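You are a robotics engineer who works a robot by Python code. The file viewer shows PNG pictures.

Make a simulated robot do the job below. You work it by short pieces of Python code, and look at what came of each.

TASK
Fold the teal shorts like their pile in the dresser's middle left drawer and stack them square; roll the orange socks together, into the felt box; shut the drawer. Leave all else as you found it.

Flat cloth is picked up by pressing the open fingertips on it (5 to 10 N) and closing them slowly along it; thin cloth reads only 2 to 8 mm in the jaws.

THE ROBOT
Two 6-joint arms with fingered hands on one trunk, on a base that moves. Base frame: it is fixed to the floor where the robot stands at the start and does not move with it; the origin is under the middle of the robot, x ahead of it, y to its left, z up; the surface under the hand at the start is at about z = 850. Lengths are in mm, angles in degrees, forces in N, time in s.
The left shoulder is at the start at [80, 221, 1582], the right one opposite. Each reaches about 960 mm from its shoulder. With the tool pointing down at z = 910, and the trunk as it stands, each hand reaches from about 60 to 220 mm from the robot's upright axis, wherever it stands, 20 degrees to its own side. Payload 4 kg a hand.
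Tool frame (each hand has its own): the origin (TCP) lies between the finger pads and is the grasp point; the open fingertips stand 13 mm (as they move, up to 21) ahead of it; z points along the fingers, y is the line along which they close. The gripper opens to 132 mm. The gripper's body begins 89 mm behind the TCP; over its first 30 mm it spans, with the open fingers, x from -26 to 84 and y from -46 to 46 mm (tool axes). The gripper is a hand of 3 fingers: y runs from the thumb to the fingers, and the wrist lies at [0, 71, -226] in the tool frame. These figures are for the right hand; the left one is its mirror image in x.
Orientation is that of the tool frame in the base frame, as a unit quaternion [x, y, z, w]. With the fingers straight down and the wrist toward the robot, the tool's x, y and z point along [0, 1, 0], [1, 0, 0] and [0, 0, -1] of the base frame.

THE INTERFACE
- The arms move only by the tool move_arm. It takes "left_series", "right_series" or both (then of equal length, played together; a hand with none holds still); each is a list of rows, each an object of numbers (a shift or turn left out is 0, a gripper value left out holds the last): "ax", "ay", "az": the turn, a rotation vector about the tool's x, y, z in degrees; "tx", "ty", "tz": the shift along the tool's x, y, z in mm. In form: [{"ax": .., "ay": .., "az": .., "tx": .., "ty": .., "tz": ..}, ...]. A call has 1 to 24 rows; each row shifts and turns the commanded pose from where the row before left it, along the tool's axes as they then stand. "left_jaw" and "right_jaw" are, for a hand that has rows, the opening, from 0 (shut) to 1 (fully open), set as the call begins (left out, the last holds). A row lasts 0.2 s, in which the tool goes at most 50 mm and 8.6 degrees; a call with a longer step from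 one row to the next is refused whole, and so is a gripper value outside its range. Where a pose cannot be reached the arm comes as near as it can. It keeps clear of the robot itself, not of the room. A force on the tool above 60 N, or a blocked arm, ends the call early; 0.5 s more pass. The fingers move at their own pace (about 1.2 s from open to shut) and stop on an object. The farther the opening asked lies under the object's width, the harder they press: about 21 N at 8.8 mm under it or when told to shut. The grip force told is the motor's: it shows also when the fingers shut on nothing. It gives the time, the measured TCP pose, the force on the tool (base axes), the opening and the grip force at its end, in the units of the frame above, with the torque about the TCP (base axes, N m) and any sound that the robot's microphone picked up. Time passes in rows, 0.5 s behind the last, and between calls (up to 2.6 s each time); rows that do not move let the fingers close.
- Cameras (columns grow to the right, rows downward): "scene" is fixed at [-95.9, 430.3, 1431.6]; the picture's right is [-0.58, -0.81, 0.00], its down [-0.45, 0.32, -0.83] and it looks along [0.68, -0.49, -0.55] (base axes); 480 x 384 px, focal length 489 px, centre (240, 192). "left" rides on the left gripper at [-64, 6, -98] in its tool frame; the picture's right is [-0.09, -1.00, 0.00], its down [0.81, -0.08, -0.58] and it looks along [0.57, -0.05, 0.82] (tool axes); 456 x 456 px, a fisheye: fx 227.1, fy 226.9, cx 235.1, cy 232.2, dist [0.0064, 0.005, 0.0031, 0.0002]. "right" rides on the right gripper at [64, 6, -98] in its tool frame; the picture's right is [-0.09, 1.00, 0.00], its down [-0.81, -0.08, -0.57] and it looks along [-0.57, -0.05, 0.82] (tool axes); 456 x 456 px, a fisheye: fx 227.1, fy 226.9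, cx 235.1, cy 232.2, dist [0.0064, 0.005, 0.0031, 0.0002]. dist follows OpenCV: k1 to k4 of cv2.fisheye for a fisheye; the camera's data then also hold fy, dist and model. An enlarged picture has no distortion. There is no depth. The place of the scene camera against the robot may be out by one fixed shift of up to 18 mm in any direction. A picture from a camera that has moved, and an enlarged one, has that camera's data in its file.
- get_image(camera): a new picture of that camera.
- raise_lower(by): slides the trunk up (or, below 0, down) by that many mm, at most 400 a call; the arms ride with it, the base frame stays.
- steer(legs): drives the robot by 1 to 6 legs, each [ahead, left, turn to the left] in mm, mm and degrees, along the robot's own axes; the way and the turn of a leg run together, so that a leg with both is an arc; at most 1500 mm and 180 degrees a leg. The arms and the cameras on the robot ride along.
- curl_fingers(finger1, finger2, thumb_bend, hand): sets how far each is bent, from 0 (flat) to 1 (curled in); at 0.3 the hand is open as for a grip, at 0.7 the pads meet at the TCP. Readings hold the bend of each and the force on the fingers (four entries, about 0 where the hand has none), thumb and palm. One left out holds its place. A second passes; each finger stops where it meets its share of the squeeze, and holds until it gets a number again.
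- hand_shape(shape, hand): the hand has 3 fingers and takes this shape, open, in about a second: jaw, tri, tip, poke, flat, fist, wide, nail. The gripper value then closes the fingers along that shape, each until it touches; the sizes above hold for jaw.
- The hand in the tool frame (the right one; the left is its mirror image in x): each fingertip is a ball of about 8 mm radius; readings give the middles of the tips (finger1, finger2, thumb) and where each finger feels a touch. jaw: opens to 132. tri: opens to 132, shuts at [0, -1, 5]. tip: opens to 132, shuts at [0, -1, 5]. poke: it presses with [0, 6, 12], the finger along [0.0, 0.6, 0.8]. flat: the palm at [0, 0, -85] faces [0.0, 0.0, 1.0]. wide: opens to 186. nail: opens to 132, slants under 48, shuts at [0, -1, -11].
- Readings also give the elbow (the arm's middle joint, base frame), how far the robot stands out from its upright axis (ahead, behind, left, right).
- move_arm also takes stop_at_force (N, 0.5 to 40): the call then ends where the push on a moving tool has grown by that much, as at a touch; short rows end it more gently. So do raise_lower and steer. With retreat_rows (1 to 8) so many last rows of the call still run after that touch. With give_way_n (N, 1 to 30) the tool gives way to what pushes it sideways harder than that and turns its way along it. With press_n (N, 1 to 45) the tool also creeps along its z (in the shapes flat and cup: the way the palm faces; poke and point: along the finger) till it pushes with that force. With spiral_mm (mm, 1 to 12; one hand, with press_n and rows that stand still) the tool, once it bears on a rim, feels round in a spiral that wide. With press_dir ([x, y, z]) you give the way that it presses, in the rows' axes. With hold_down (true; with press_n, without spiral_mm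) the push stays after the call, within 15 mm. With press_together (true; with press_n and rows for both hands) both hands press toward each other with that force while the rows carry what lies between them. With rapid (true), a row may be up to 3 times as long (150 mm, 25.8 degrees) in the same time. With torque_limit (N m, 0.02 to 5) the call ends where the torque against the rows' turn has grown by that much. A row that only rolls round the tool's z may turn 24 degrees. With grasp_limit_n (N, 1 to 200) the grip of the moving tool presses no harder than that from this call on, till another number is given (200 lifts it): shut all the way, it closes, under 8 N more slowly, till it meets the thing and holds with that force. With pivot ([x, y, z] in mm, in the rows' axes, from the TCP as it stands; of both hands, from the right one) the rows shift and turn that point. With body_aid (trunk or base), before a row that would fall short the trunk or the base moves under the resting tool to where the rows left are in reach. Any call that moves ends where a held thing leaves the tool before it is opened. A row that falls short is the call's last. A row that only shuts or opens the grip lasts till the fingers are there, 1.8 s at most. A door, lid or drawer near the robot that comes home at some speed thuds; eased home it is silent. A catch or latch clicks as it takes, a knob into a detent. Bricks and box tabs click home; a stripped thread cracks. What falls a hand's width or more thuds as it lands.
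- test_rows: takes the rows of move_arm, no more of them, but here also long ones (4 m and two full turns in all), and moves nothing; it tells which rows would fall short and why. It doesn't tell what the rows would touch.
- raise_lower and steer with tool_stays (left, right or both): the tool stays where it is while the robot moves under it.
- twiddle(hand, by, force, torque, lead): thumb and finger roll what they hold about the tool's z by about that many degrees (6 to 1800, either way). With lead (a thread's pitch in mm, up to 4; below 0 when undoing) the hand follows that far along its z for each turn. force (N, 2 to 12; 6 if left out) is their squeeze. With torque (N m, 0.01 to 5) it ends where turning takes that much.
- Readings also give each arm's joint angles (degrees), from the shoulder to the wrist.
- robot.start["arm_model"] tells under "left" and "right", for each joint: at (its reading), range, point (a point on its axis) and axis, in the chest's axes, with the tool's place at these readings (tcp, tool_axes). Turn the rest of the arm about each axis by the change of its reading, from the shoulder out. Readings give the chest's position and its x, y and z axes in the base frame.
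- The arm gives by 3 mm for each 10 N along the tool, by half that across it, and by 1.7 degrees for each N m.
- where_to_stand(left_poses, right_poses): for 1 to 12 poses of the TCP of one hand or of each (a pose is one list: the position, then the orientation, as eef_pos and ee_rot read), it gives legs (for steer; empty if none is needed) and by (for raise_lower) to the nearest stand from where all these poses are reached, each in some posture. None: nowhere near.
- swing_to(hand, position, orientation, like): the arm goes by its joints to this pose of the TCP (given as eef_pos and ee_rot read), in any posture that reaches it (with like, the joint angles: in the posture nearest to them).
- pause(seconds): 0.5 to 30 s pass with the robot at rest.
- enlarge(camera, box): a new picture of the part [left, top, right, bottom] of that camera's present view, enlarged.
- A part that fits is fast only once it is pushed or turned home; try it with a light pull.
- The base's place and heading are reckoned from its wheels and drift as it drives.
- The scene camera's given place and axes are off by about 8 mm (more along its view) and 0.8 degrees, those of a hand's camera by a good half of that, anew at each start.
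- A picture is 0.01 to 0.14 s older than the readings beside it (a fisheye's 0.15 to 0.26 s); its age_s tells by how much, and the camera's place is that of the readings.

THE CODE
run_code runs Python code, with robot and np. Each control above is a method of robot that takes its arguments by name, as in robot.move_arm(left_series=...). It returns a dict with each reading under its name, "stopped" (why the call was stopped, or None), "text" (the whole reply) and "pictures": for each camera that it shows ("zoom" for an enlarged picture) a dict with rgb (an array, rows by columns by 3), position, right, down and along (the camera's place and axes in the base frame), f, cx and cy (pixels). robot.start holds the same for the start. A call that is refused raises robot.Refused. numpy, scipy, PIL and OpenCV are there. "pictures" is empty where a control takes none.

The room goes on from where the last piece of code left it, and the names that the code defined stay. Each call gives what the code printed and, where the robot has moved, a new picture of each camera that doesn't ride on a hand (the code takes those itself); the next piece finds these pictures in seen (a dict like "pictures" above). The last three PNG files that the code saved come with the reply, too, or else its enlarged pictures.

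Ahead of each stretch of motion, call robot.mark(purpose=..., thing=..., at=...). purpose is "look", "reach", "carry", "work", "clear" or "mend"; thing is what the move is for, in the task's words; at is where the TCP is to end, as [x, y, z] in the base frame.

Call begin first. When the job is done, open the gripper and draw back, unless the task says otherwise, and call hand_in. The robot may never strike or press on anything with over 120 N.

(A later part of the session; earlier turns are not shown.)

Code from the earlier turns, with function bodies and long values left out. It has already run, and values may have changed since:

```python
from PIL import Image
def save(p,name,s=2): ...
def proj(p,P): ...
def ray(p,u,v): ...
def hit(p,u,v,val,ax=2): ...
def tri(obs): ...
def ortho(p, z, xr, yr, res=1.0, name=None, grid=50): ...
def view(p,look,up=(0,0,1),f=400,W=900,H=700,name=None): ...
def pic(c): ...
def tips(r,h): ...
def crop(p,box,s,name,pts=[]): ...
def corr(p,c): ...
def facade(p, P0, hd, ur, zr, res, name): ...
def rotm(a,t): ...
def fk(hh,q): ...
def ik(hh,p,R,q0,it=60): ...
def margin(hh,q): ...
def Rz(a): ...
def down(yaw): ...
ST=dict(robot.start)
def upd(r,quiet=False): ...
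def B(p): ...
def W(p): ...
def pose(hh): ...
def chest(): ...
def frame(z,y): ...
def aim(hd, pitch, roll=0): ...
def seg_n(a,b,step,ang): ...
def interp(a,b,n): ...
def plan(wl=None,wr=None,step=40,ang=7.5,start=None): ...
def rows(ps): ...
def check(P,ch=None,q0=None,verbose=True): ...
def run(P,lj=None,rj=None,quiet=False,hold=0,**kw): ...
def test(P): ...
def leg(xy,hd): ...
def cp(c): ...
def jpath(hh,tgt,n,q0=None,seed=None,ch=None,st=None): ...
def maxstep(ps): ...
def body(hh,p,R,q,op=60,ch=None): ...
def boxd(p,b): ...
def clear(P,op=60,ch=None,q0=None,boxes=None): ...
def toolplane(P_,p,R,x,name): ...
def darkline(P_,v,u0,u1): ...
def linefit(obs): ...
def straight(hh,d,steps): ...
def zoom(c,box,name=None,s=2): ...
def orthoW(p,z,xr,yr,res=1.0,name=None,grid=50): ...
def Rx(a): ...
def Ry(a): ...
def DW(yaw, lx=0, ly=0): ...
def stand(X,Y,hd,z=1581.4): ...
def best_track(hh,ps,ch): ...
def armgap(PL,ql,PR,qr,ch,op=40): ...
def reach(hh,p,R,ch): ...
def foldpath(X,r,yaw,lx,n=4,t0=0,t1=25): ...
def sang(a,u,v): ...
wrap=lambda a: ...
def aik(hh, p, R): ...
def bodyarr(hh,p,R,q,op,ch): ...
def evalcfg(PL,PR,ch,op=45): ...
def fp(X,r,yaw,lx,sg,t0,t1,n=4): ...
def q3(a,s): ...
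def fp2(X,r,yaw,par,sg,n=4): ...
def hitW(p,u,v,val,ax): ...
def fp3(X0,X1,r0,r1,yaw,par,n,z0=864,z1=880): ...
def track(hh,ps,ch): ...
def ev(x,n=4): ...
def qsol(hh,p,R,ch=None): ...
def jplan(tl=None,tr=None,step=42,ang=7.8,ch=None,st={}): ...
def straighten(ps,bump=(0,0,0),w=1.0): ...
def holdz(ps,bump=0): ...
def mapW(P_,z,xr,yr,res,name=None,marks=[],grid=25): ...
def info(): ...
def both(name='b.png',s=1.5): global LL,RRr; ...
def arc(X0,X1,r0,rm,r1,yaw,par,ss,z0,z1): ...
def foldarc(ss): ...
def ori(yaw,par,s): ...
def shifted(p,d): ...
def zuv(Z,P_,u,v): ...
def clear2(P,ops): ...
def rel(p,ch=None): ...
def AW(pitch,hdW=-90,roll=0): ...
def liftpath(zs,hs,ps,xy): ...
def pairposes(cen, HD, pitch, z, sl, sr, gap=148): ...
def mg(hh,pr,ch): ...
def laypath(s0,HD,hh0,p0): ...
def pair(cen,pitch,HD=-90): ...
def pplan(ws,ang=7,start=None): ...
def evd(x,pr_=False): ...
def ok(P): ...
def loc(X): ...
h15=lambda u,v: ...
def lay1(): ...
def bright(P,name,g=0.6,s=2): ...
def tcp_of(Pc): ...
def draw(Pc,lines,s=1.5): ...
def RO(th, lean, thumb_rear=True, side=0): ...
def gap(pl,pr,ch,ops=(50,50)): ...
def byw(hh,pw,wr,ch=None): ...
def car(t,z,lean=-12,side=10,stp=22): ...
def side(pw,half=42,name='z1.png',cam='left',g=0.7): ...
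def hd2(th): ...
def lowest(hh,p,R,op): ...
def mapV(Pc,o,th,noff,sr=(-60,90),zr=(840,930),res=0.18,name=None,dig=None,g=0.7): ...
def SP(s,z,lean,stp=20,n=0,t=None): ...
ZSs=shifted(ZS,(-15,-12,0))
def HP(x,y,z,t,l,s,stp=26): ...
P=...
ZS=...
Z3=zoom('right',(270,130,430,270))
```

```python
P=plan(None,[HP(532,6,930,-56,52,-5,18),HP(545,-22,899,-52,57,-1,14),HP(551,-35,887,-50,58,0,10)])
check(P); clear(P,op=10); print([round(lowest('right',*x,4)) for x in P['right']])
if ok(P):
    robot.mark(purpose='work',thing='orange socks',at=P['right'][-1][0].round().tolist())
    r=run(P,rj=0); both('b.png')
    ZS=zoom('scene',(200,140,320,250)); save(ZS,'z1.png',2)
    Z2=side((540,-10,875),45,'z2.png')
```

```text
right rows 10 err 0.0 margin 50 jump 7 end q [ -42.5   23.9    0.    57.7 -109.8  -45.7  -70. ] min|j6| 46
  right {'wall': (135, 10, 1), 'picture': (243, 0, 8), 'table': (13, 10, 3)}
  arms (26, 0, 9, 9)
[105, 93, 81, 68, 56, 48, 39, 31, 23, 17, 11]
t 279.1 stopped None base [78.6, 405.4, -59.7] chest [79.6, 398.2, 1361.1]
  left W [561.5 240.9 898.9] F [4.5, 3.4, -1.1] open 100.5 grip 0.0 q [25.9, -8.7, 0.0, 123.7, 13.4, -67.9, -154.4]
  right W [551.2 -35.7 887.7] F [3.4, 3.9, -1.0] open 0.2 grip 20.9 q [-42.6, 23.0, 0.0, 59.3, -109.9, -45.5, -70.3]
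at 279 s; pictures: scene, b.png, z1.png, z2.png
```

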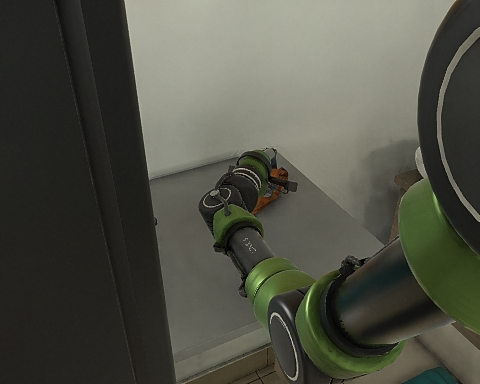

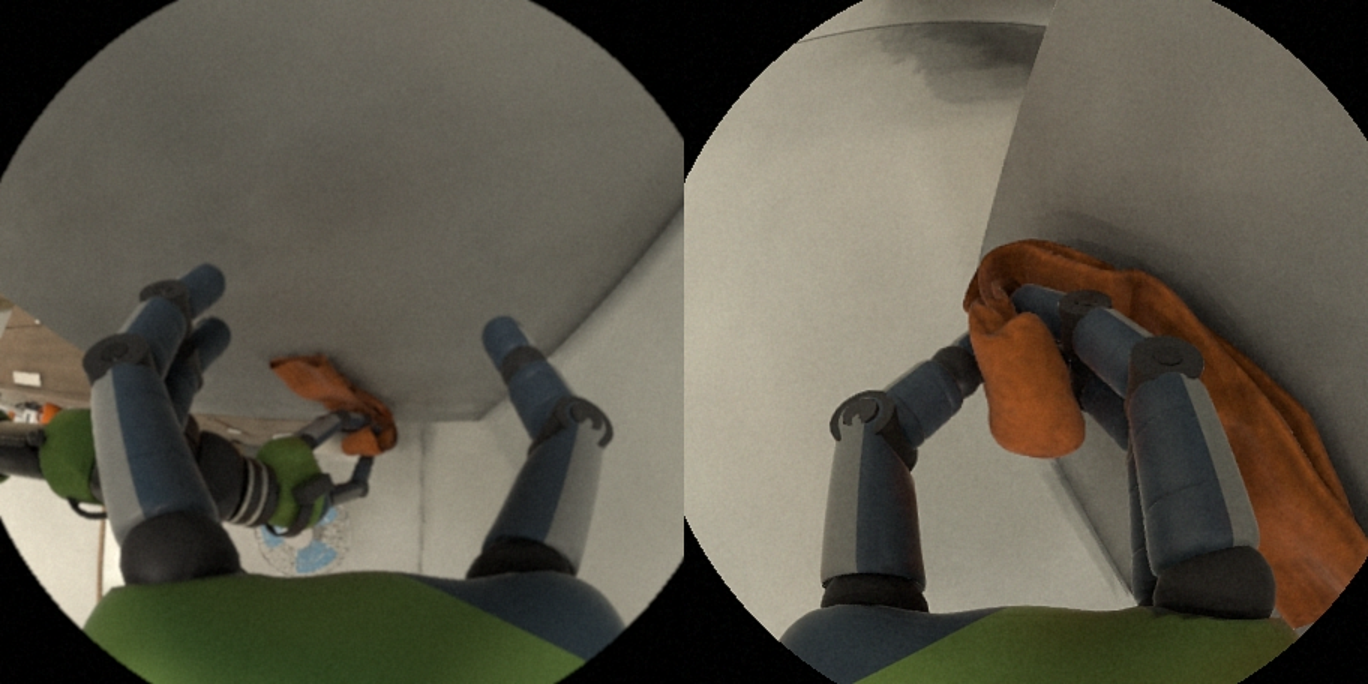

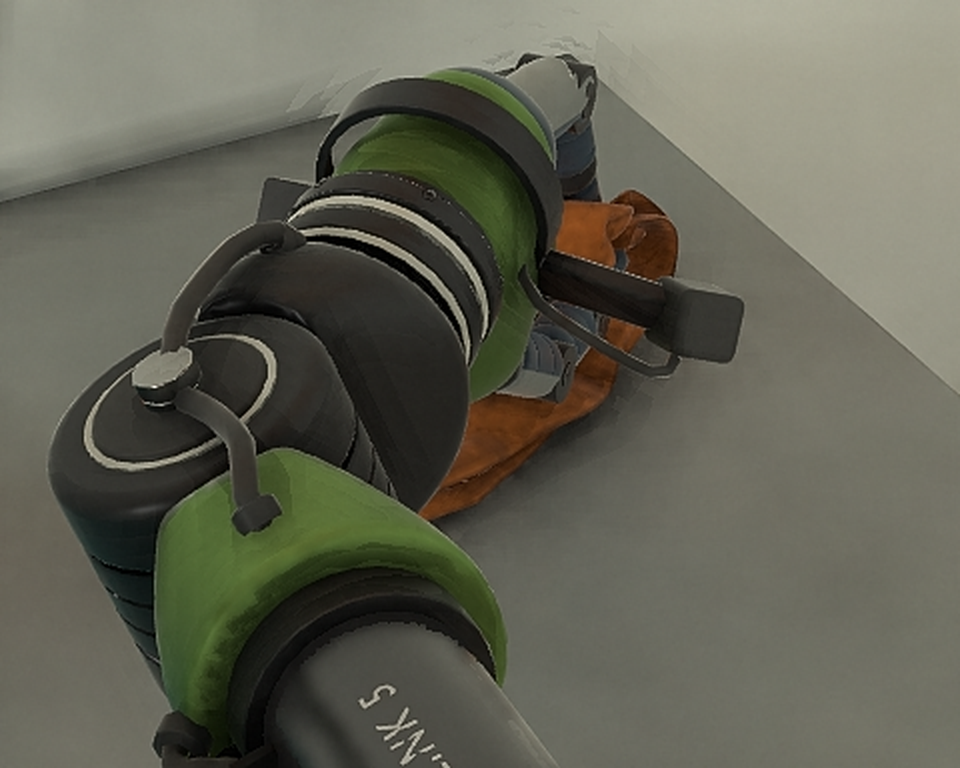

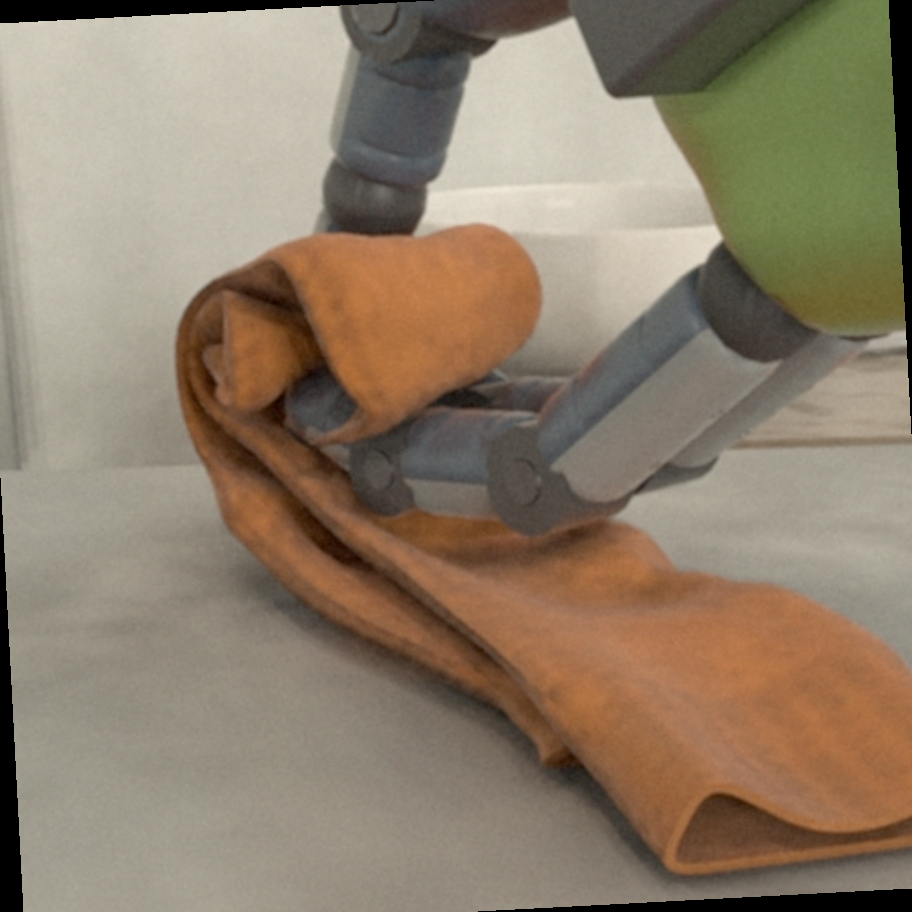

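```python
c0=W(pose('right')[0])[:2]; e=hd2(124)
P=plan(None,[HP(*(c0+1*e),891,-50,57,0,2),HP(*(c0+24*e),892,-52,55,0,8),HP(*(c0+44*e),900,-57,52,0,11),HP(*(c0+48*e),930,-63,52,0,16)])
check(P); print([round(lowest('right',*x,32)) for x in P['right']])
if ok(P):
    robot.mark(purpose='work',thing='orange socks',at=P['right'][-1][0].round().tolist())
    r=run(P,rj=32/132); both('b.png')
    Z2=side((540,-10,875),45,'z2.png')
    Z3=zoom('right',(100,90,400,330)); bright(Z3,'z3.png',0.7)
```

```text
right rows 9 err 0.3 margin 52 jump 4 end q [-49.3  24.9   0.   67.4 -91.  -62.6 -91.6] min|j6| 45
[2, 4, 6, 7, 8, 9, 13, 18, 33, 48]
t 281.5 stopped None base [78.6, 405.4, -59.7] chest [79.8, 398.3, 1361.1]
  left W [561.6 240.7 898.8] F [5.0, 3.2, -1.1] open 100.5 grip 0.1 q [25.9, -8.7, 0.0, 123.7, 13.3, -67.9, -154.4]
  right W [524.6   3.9 930.6] F [3.6, 4.3, -1.2] open 32.4 grip 0.1 q [-49.6, 24.4, 0.0, 68.5, -90.9, -63.2, -92.1]
at 282 s; pictures: scene, b.png, z2.png, z3.png
```

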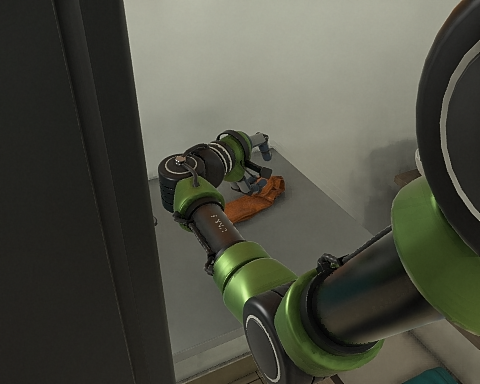

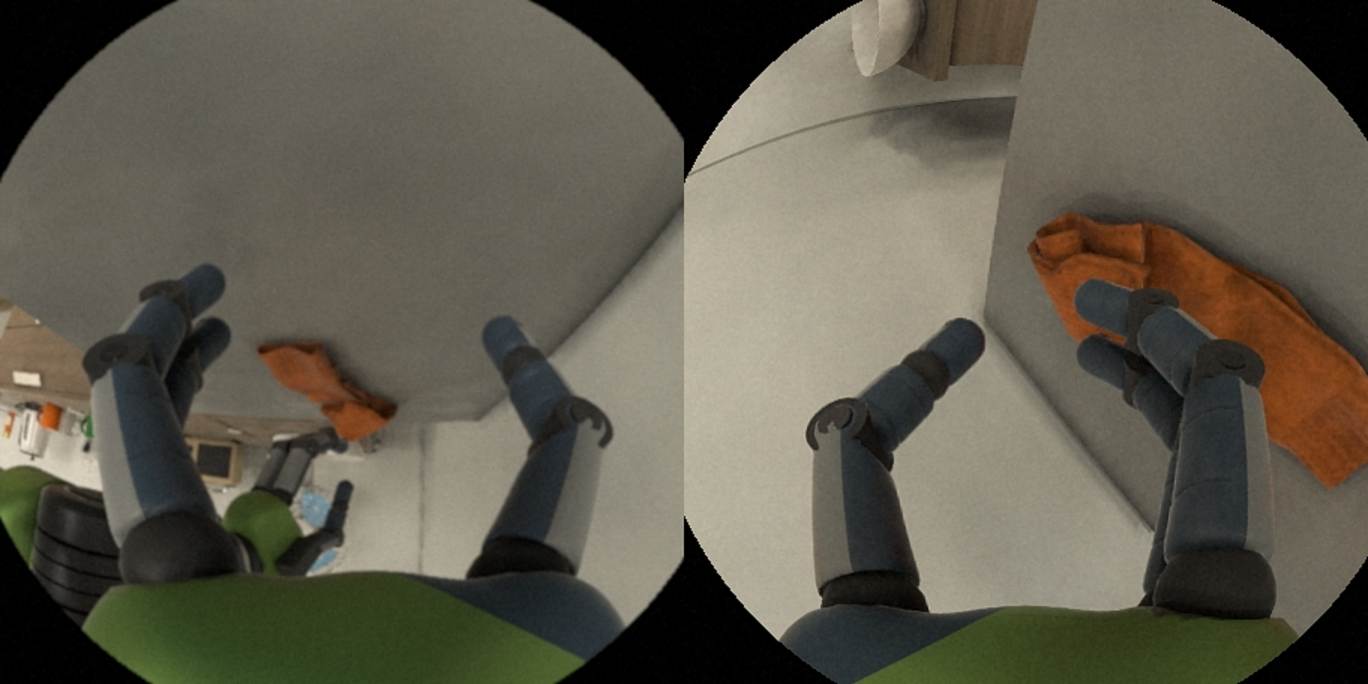

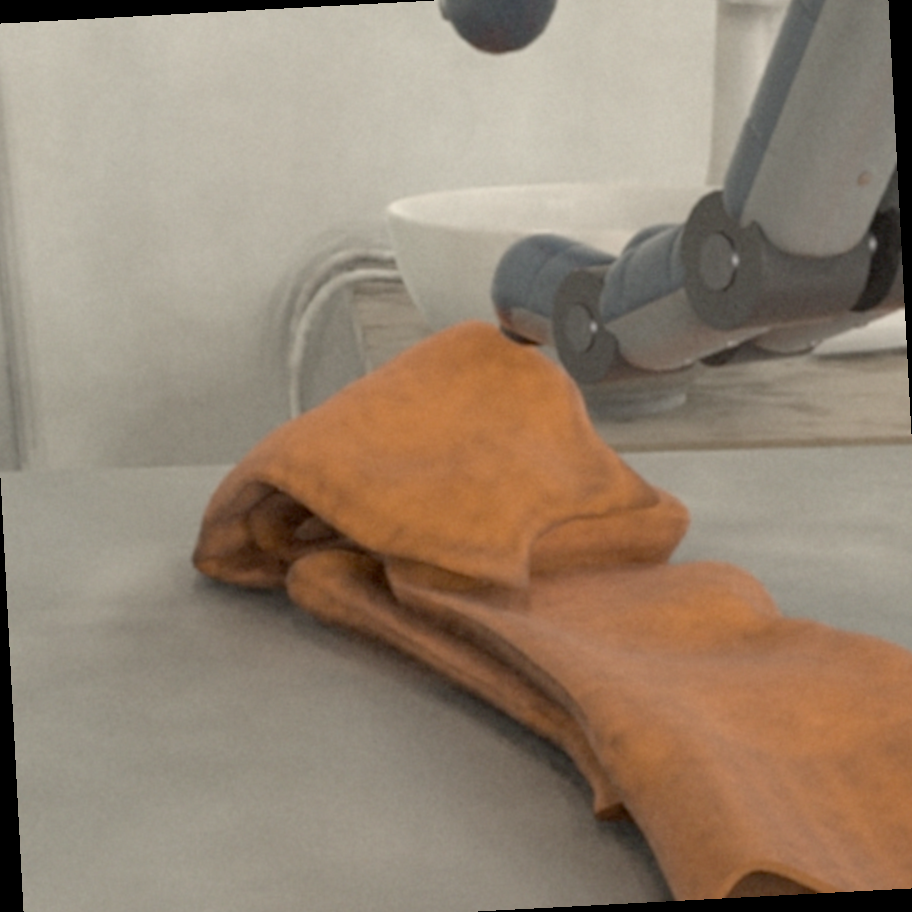

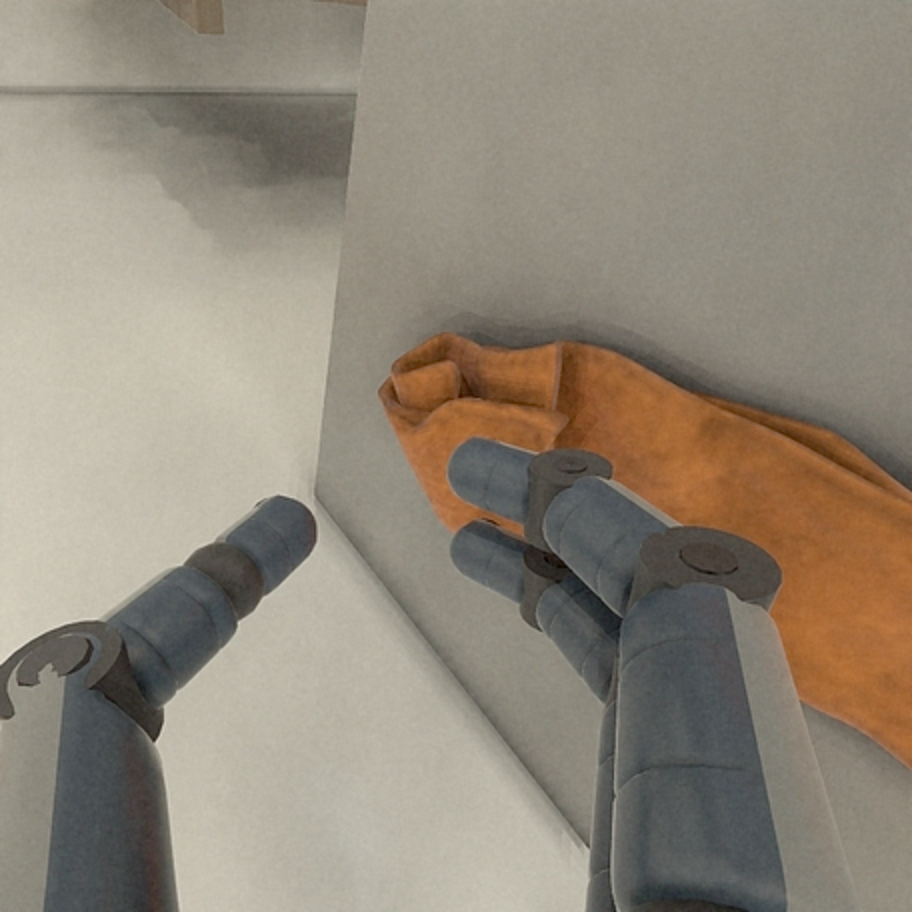

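```python
ZS=zoom('scene',(210,160,300,235)); save(ZS,'z1.png',2)
Zr=zoom('right',(210,120,456,330))
I=mapW(Zr,860,(430,630),(-100,140),0.35); J=mapW(shifted(ZS,(-15,-12,0)),860,(430,630),(-100,140),0.35)
a=np.hstack([np.array(I),np.array(J)]); Image.fromarray((255*(a/255.)**0.8).astype(np.uint8)).save('m1.png')
Z3=zoom('right',(220,125,330,235)); bright(Z3,'z3.png',0.7)
```

```text
at 282 s; pictures: z1.png, m1.png, z3.png
```

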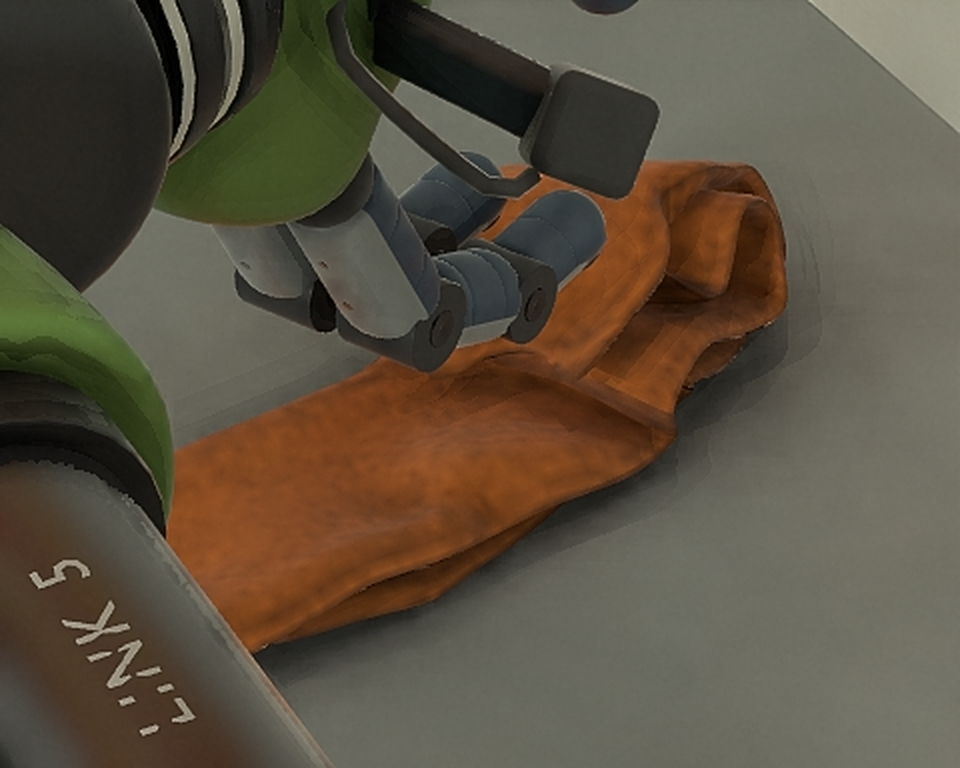

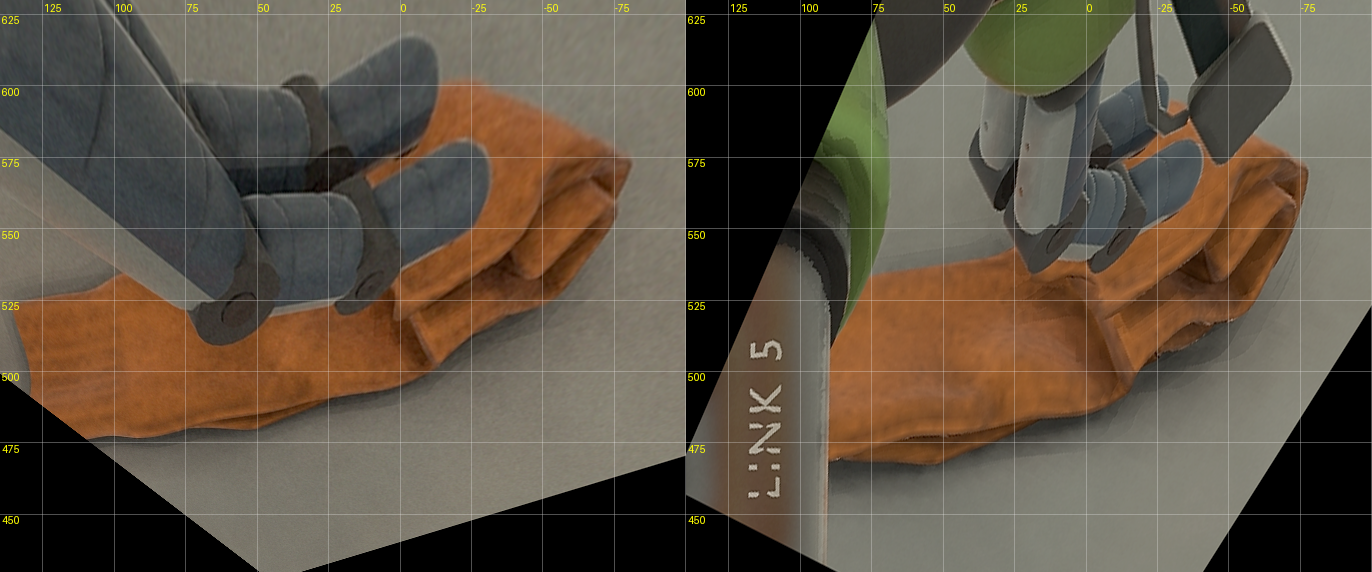

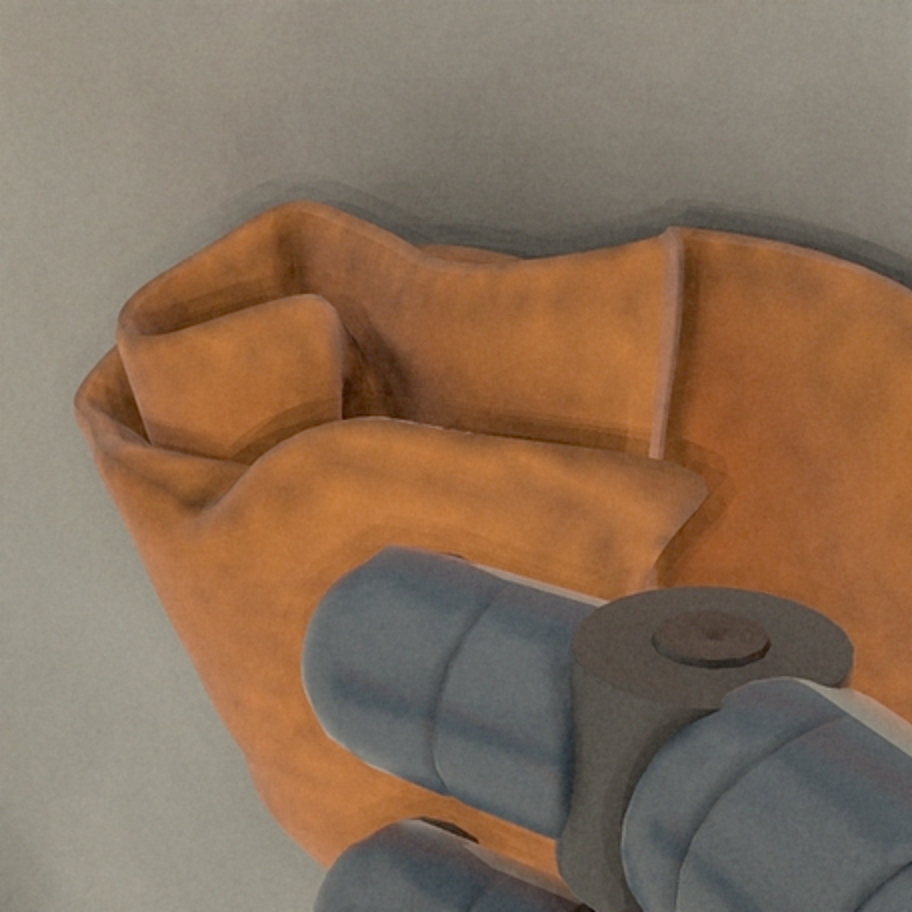

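```python
def unrot(Z,u,v):
    up=np.array([Z['right'][2],Z['down'][2]]); a_=np.arctan2(up[0],-up[1]); x,y=u-455.5,v-455.5
    return ((x*np.cos(a_)-y*np.sin(a_))+455.5)/2-0.25,((x*np.sin(a_)+y*np.cos(a_))+455.5)/2-0.25
def tz(obs): X,e=tri(obs); return W(X).round(),np.round(e,1)
print('far horn',tz([(Z2,*unrot(Z2,660,503)),(Z3,707/2,487/2)]))
print('pleat far',tz([(Z2,*unrot(Z2,688,520)),(Z3,675/2,232/2)]))
print('hump',tz([(Z2,*unrot(Z2,478,325)),(Z3,330/2,440/2)]))
for nm,(u,v) in {'rear inner':(195,565),'near horn':(525,585),'lump':(290,590),'s2 cuff':(600,812),'pleat near':(395,595)}.items():
    print(nm,[tuple(int(x) for x in hitW(Z2,*unrot(Z2,u,v),z,2)) for z in (851,856,862,868)])
for nm,(u,v) in {'heel corner':(297,203),'s2 fold':(78,400),'curl':(335,330),'curl rear':(122,325)}.items():
    print(nm,[tuple(int(x) for x in hitW(Z3,u/2,v/2,z,2)) for z in (855,865,875,885)])
print([hitW(LL,u/1.5,v/1.5,853,2).round() for u,v in [(260,349),(320,345)]])
```

```text
far horn (array([508.,   8., 873.]), array([0.5, 0.5]))
pleat far (array([499., -10., 865.]), array([0.4, 0.4]))
hump (array([529., -23., 890.]), array([8.5, 8.5]))
rear inner [(585, -44, 851), (584, -25, 856), (583, -3, 862), (582, 18, 868)]
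near horn [(525, -24, 851), (527, -6, 856), (530, 14, 862), (533, 35, 868)]
lump [(568, -25, 851), (568, -7, 856), (568, 13, 862), (568, 34, 868)]
s2 cuff [(528, 86, 851), (530, 98, 856), (533, 113, 862), (535, 128, 868)]
pleat near [(549, -20, 851), (550, -2, 856), (551, 18, 862), (552, 38, 868)]
heel corner [(529, -57, 855), (521, -49, 865), (513, -41, 875), (506, -32, 885)]
s2 fold [(578, -84, 855), (566, -74, 865), (555, -64, 875), (543, -53, 885)]
curl [(538, -46, 855), (530, -39, 865), (521, -31, 875), (513, -24, 885)]
curl rear [(562, -79, 855), (551, -69, 865), (541, -59, 875), (531, -49, 885)]
[array([474., 123., 853.]), array([523., 130., 853.])]
at 282 s; pictures: none, as the robot has not moved
```

```python
print(ST['right_fingertips'],ST['left_fingertips'],ST['right_bend'],ST['left_bend'])
ch=chest(); th=-75; O=np.array([530,0.])
for sl in (-20,-35):
  for tl_ in (0,-15,15):
    L=(B((500,118,872)),RO(tl_,0,False,sl))
    print(sl,tl_,mg('left',L,ch),[round(gap(L,SP(s_,880,l)[:2],ch,(10,60))) for s_,l in [(22,4),(50,4),(50,-25),(10,-25),(-20,-25),(50,25),(50,52)]],round(gap(L,pose('right'),ch,(10,32))))
for s_,l in [(22,4),(50,4),(60,-25),(50,-35),(10,-25),(50,25),(90,52),(-40,52)]: print(s_,l,mg('right',SP(s_,885,l)[:2],ch))
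```

```text
[[12.1, 25.0, 5.7], [-12.6, 24.2, 4.9], [0.5, -24.5, 4.4]] [[-11.9, 58.4, 6.2], [11.4, 57.8, 4.4], [-0.6, -58.9, 4.7]] [0.6, 0.6, 0.6] [0.4, 0.4, 0.4]
-20 0 (np.float64(32.78831818227968), array([  -5.7,   -1.3,    0. ,  114.2,  -23.2,  -75.3, -119.1])) [0, 25, 110, 70, 42, -39, -88] -53
-20 -15 (np.float64(32.925498763589076), array([  -1.4,   -1.2,    0. ,  114.1,  -10.2,  -70.1, -136.9])) [17, 40, 111, 72, 44, -33, -81] -48
-20 15 (np.float64(31.413071130091367), array([  -9.8,   -0.1,    0. ,  112.9,  -33.6,  -83.6, -103.3])) [-19, 1, 88, 65, 38, -59, -92] -58
-35 0 (np.float64(29.975619108846672), array([  -0.3,   -8.7,    0. ,  117. ,  -14.2,  -59.1, -115.2])) [57, 79, 109, 70, 41, 6, -89] -61
-35 -15 (np.float64(32.10729124366458), array([   6. ,   -6.5,    0. ,  114.9,    5.2,  -57.6, -138.9])) [68, 87, 110, 71, 43, 6, -77] -40
-35 15 (np.float64(29.943507377510628), array([ -7.3,  -8.7,   0. , 117.1, -31. , -67.2, -93.6])) [30, 50, 106, 66, 37, -9, -96] -78
22 4 (np.float64(42.364296906825075), array([ -36.8,   46.4,    0. ,   45.6,  -40. ,  -72.6, -112.2]))
50 4 (np.float64(35.76432429043166), array([ -34.6,   50.6,    0. ,   37.8,  -40.2,  -68.4, -111.5]))
60 -25 (np.float64(-36.13646537309566), array([ -25.9,   65.7,    0. ,   12.1,  -12.4,  -68.8, -125.2]))
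50 -35 (np.float64(-57.30408497243738), array([ -24.1,   65.6,    0. ,   12.1,   -3.9,  -74.5, -129.7]))
10 -25 (np.float64(-7.502521353721221), array([ -29.1,   65. ,    0. ,   12.1,  -13. ,  -68.8, -121.7]))
50 25 (np.float64(43.49568256509838), array([-40.5,  42.3,   0. ,  45.5, -63.6, -67.2, -98.7]))
90 52 (np.float64(2.1821854040279334), array([ -42.4,   51.5,    0. ,   12.1, -102.1,  -71. ,  -61.2]))
-40 52 (np.float64(34.57329249248052), array([-54.4,  35.8,   0. ,  41.6, -94.1, -80.4, -76.9]))
at 282 s; pictures: none, as the robot has not moved
```

```python
RH=RO(-15,0,False,-35)
P=plan([(B((548,215,905)),RO(-11,0,False,-31),14),(B((512,130,898)),RH,20),(B((501,106,876)),RH,12)],
       [SP(4,935,24,20),SP(21,915,5,20),SP(22,872,4,12)])
check(P); clear(P,op=60); print([round(lowest('right',*x,85)) for x in P['right']],[round(lowest('left',*x,4)) for x in P['left']])
if ok(P):
    robot.mark(purpose='mend',thing='orange socks',at=SP(50,870,4)[0].round().tolist())
    r=run(P,lj=4/132,rj=85/132)
    F0=np.array(ST['left_force'] if 'left_force' in ST else [0,0,0]); pd=(RH.T@np.array([0,0,-1.])).tolist()
    r=upd(robot.move_arm(left_series=[{'tx':0}]*4,press_n=3.5,press_dir=pd,hold_down=True))
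    both('b.png'); Z3=zoom('right',(80,100,400,330)); bright(Z3,'z3.png',0.7)
    ZS=zoom('scene',(200,150,310,250)); save(ZS,'z1.png',2)
```

```text
left rows 14 err 0.1 margin 18 jump 3 end q [   4.6   -5.     0.   114.1    3.9  -58.2 -137.4] min|j6| 58
  right rows 14 err 0.3 margin 38 jump 7 end q [ -36.8   46.7    0.    43.   -40.5  -70.8 -110.6] min|j6| 63
  left {'wall': (68, 0, 5), 'picture': (198, 0, 9), 'table': (6, 14, 1)}
  right {'wall': (118, 14, 6), 'picture': (167, 10, 9), 'table': (5, 14, 0)}
  arms (48, 0, 3, 9)
[30, 33, 37, 42, 47, 52, 51, 50, 49, 48, 48, 37, 27, 16, 5] [30, 32, 33, 34, 35, 37, 35, 34, 32, 31, 29, 24, 18, 13, 7]
t 285.4 stopped None base [78.6, 405.4, -59.7] chest [79.9, 397.5, 1361.1]
  left W [500.6 106.  876.7] F [4.7, 3.1, -1.0] open 6.9 grip 4.9 q [4.6, -5.6, 0.0, 115.1, 4.2, -58.4, -137.7]
  right W [535.8 -20.9 871.9] F [3.0, 4.7, -1.2] open 85.6 grip 0.1 q [-37.0, 45.5, 0.0, 45.6, -40.4, -72.0, -111.2]
t 286.5 stopped None base [78.6, 405.4, -59.7] chest [79.9, 397.6, 1361.2]
  left W [500.7 106.3 870.8] F [4.2, 3.9, 1.2] open 3.2 grip 0.1 q [4.7, -5.8, 0.0, 114.3, 4.3, -57.4, -137.8]
  right W [536.  -20.7 872. ] F [2.9, 4.4, -1.4] open 84.9 grip 0.0 q [-37.0, 45.5, 0.0, 45.5, -40.4, -71.9, -111.2]
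at 287 s; pictures: scene, b.png, z3.png, z1.png
```

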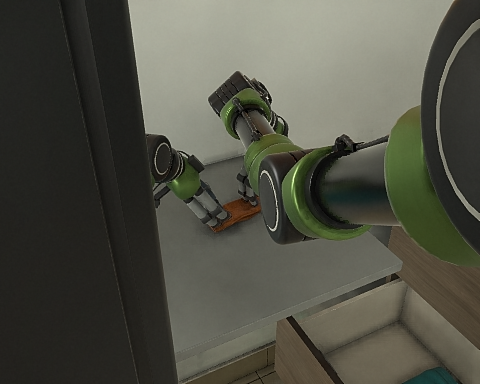

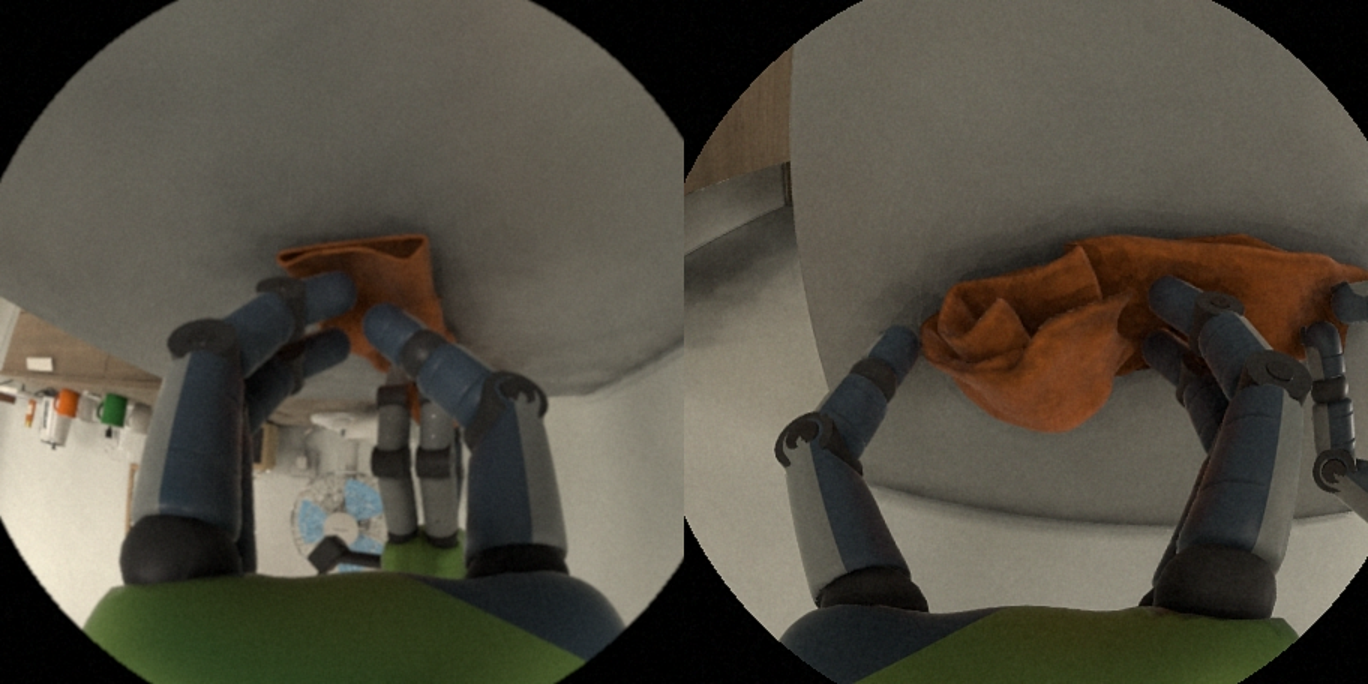

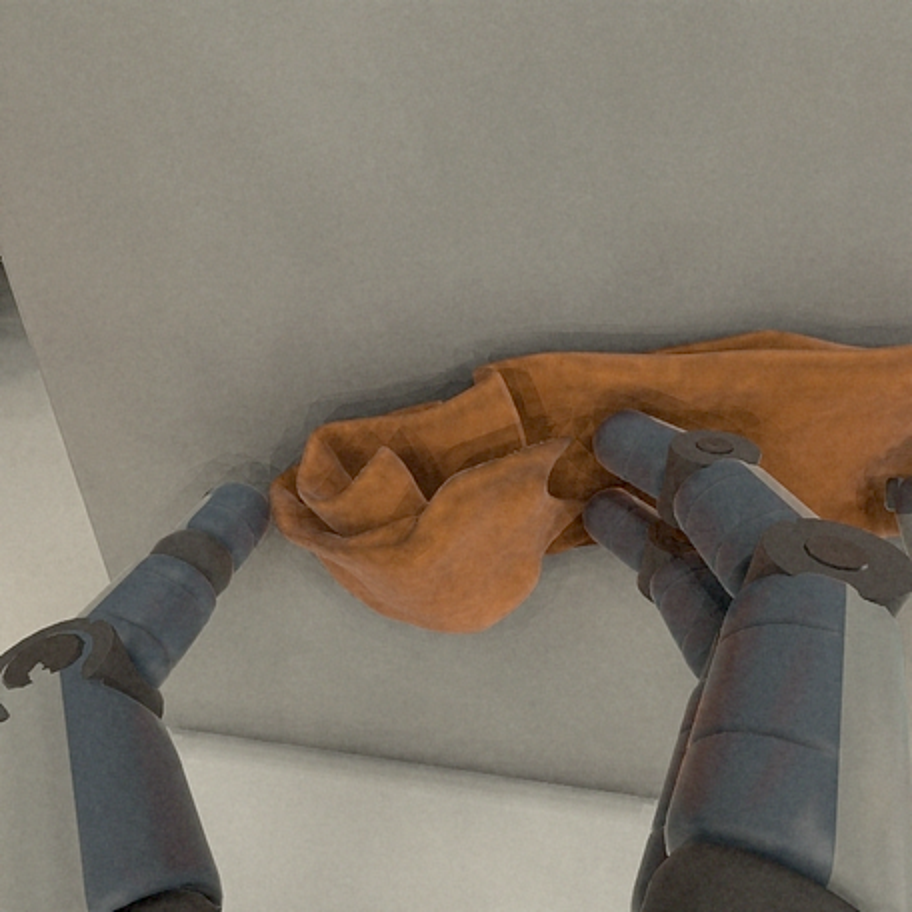

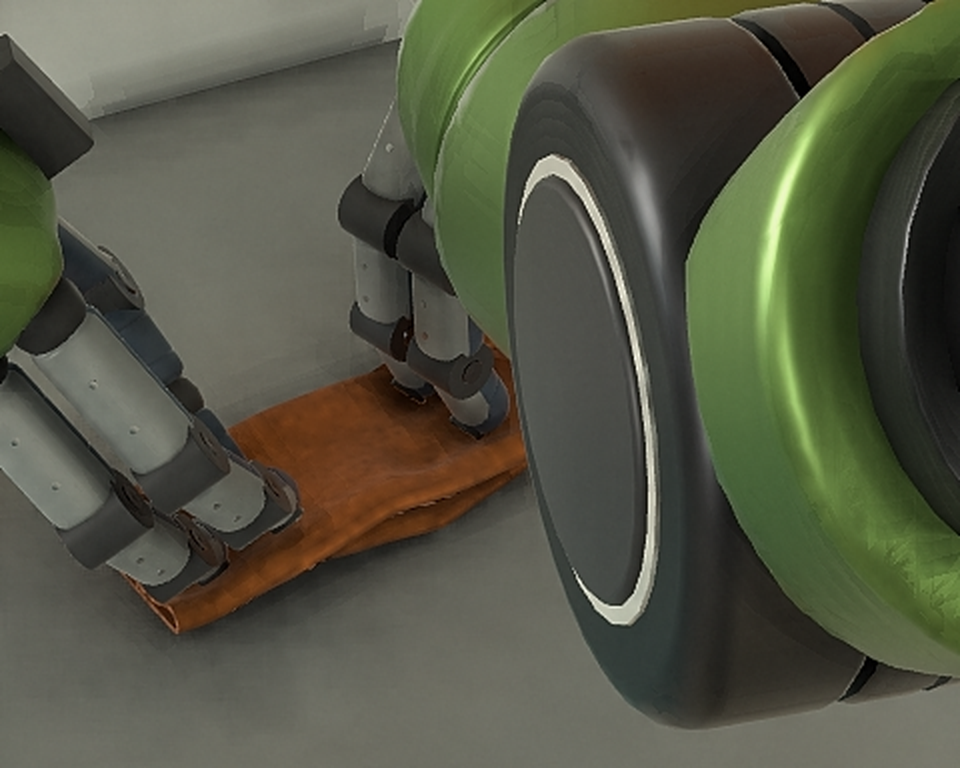

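```python
both('b.png')
print(W(pose('right')[0]), W(pose('left')[0]))
```

```text
[536.  -20.7 872. ] [500.7 106.3 870.8]
at 287 s; pictures: b.png
```

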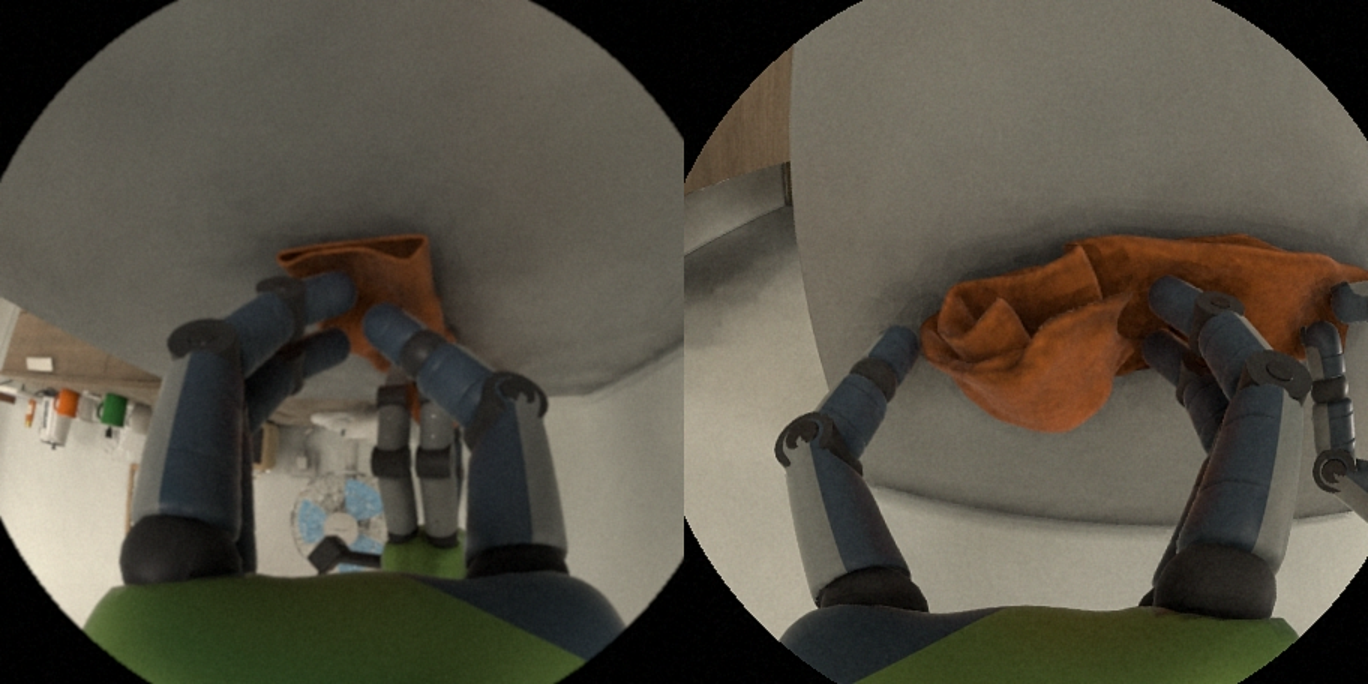

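```python
Z1=side((535,-20,865),half=115,name='z1.png',cam='right')
S=cp('scene'); save(S,'s.png') if False else Image.fromarray(S['rgb']).resize((960,768),Image.BICUBIC).save('s.png')
print(ST['text'][:1800])
```

```text
time: 286.5
left_eef_pos: [511.5, 17.7, 870.8]
left_ee_rot: [-0.51, 0.805, -0.161, -0.255]
left_force: [4.2, 3.9, 1.2]
left_mean force: [4.44, 3.01, -0.7]
left_still pressing with: 3.5
left_moment: [-0.46, 0.49, -0.52]
left_opening: 3.2
left_finger_force: 0.1
left_shape: jaw
left_bend: [0.69, 0.69, 0.69]
left_finger forces: [0.8, 0.0, 0.0, 0.0, 0.1, 0.0]
left_fingertips: [[-12.3, 8.3, 4.3], [11.9, 8.6, 4.7], [0.2, -10.7, 4.3]]
left_touch: [[-15.8, 7.8, 14.4], -, -]
left_joint angles: [4.7, -5.8, 0.0, 114.3, 4.3, -57.4, -137.8]
left_elbow: [308.0, 442.0, 984.0]
right_eef_pos: [524.3, -113.5, 872.0]
right_ee_rot: [-0.043, 0.998, -0.035, 0.002]
right_force: [2.9, 4.4, -1.4]
right_mean force: [2.76, 4.29, -1.37]
right_moment: [-0.73, 0.39, -0.22]
right_opening: 84.9
right_finger_force: 0.0
right_shape: jaw
right_bend: [0.44, 0.44, 0.44]
right_finger forces: [0.1, 0.1, 0.0, 0.1, 0.0, 0.1]
right_fingertips: [[12.4, 51.1, 5.0], [-11.4, 50.4, 4.5], [0.2, -52.3, 3.9]]
right_joint angles: [-37.0, 45.5, 0.0, 45.5, -40.4, -71.9, -111.2]
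right_elbow: [198.0, 106.0, 1126.0]
left joints allow a turn about the tool's z of: [20.0, -90.0]
trunk travel left (down, up): [-614.0, 226.0]
robot x, y, heading: [78.6, 405.4, -59.7]
stands out: [740.0, 290.0, 300.0, 320.0]
chest position: [79.9, 397.6, 1361.2]
chest axes: [[0.5049, -0.8632, -0.0023], [0.8632, 0.5049, -0.0011], [0.0021, -0.0015, 1.0]]
at 287 s; pictures: z1.png, s.png
```

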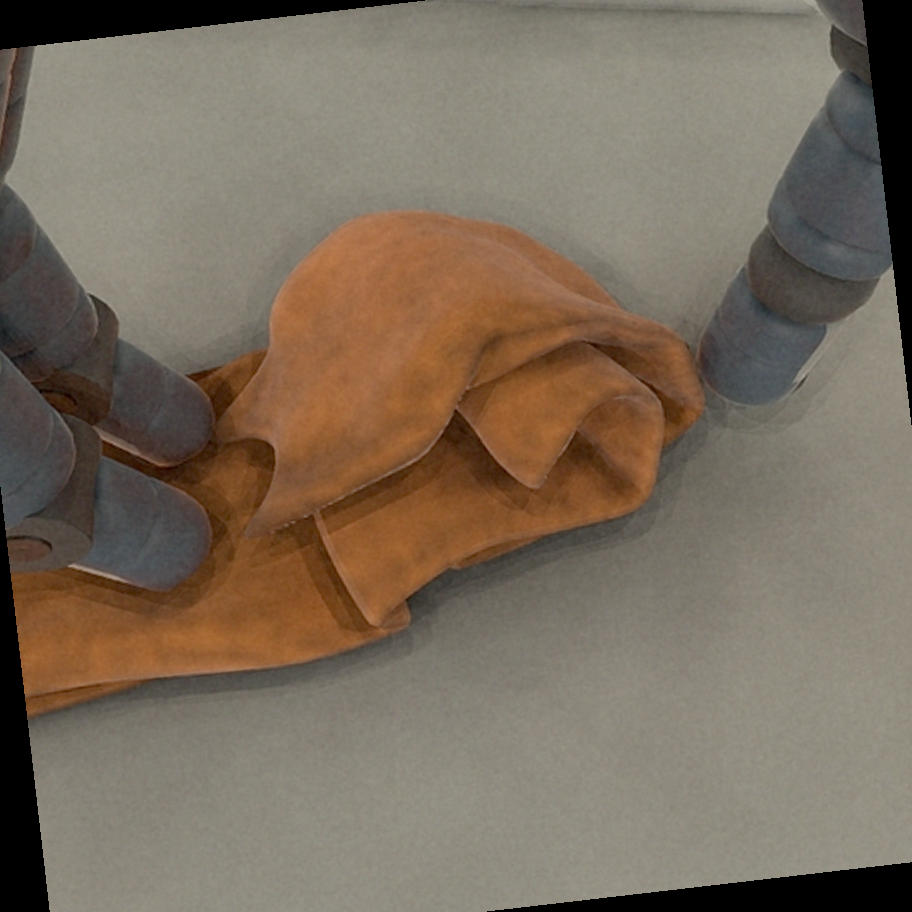

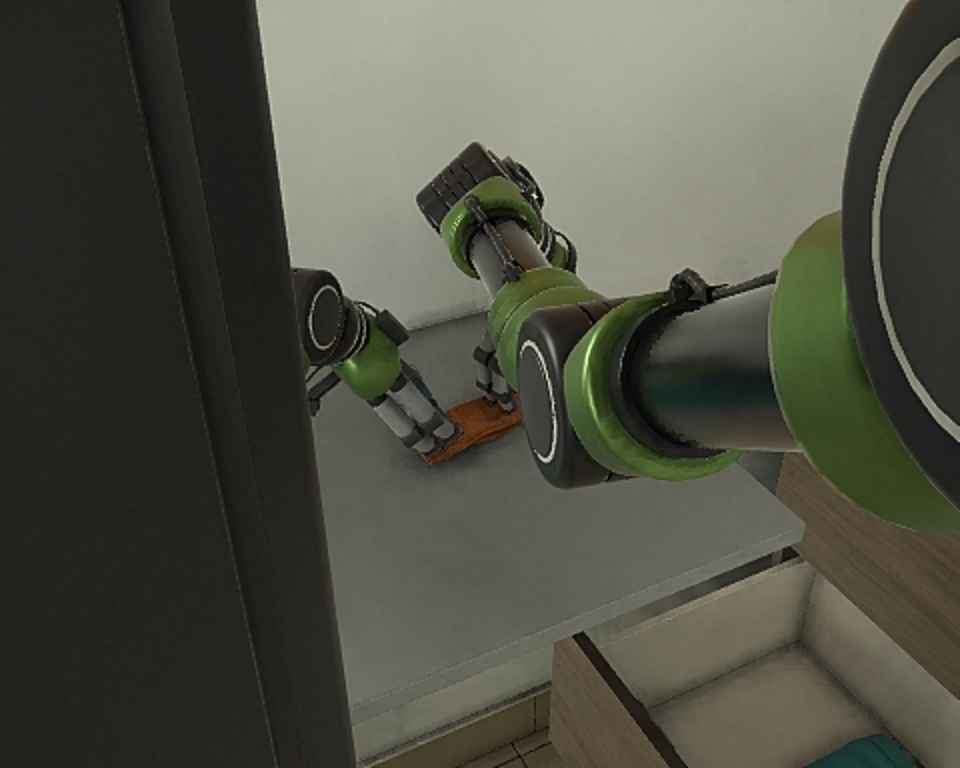

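```python
p,R=pose('right'); print('lowest',lowest('right',p,R,85))
robot.mark(purpose='work',thing='orange socks: tuck the toe into the roll',at=[float(v) for v in p])
r=upd(robot.curl_fingers(finger1=0.73,finger2=0.73,hand='right'))
print(r['right_fingertips'],r['right_bend'],r['right_finger forces'],r['right_touch'] if 'right_touch' in r else '')
Z1=side((540,-35,868),half=105,name='z1.png',cam='right')
both('b.png')
```

```text
lowest 5.460640868317114
t 287.9 stopped None base [78.6, 405.4, -59.7] chest [79.5, 397.8, 1361.1]
  left W [500.9 106.4 870.8] F [3.7, 2.7, 3.4] open 3.2 grip 0.1 q [4.8, -5.8, 0.0, 114.2, 4.5, -57.3, -137.9]
  right W [535.9 -20.7 871.8] F [2.9, 4.7, -2.1] open 48.1 grip 0.1 q [-37.0, 45.6, 0.0, 45.4, -40.4, -71.9, -111.1]
[[12.4, 10.3, 4.4], [-12.2, 9.0, 4.1], [0.2, -52.3, 3.9]] [0.69, 0.7, 0.44] [0.0, 0.1, 0.0, 0.0, 0.0, 0.0]
at 288 s; pictures: scene, z1.png, b.png
```

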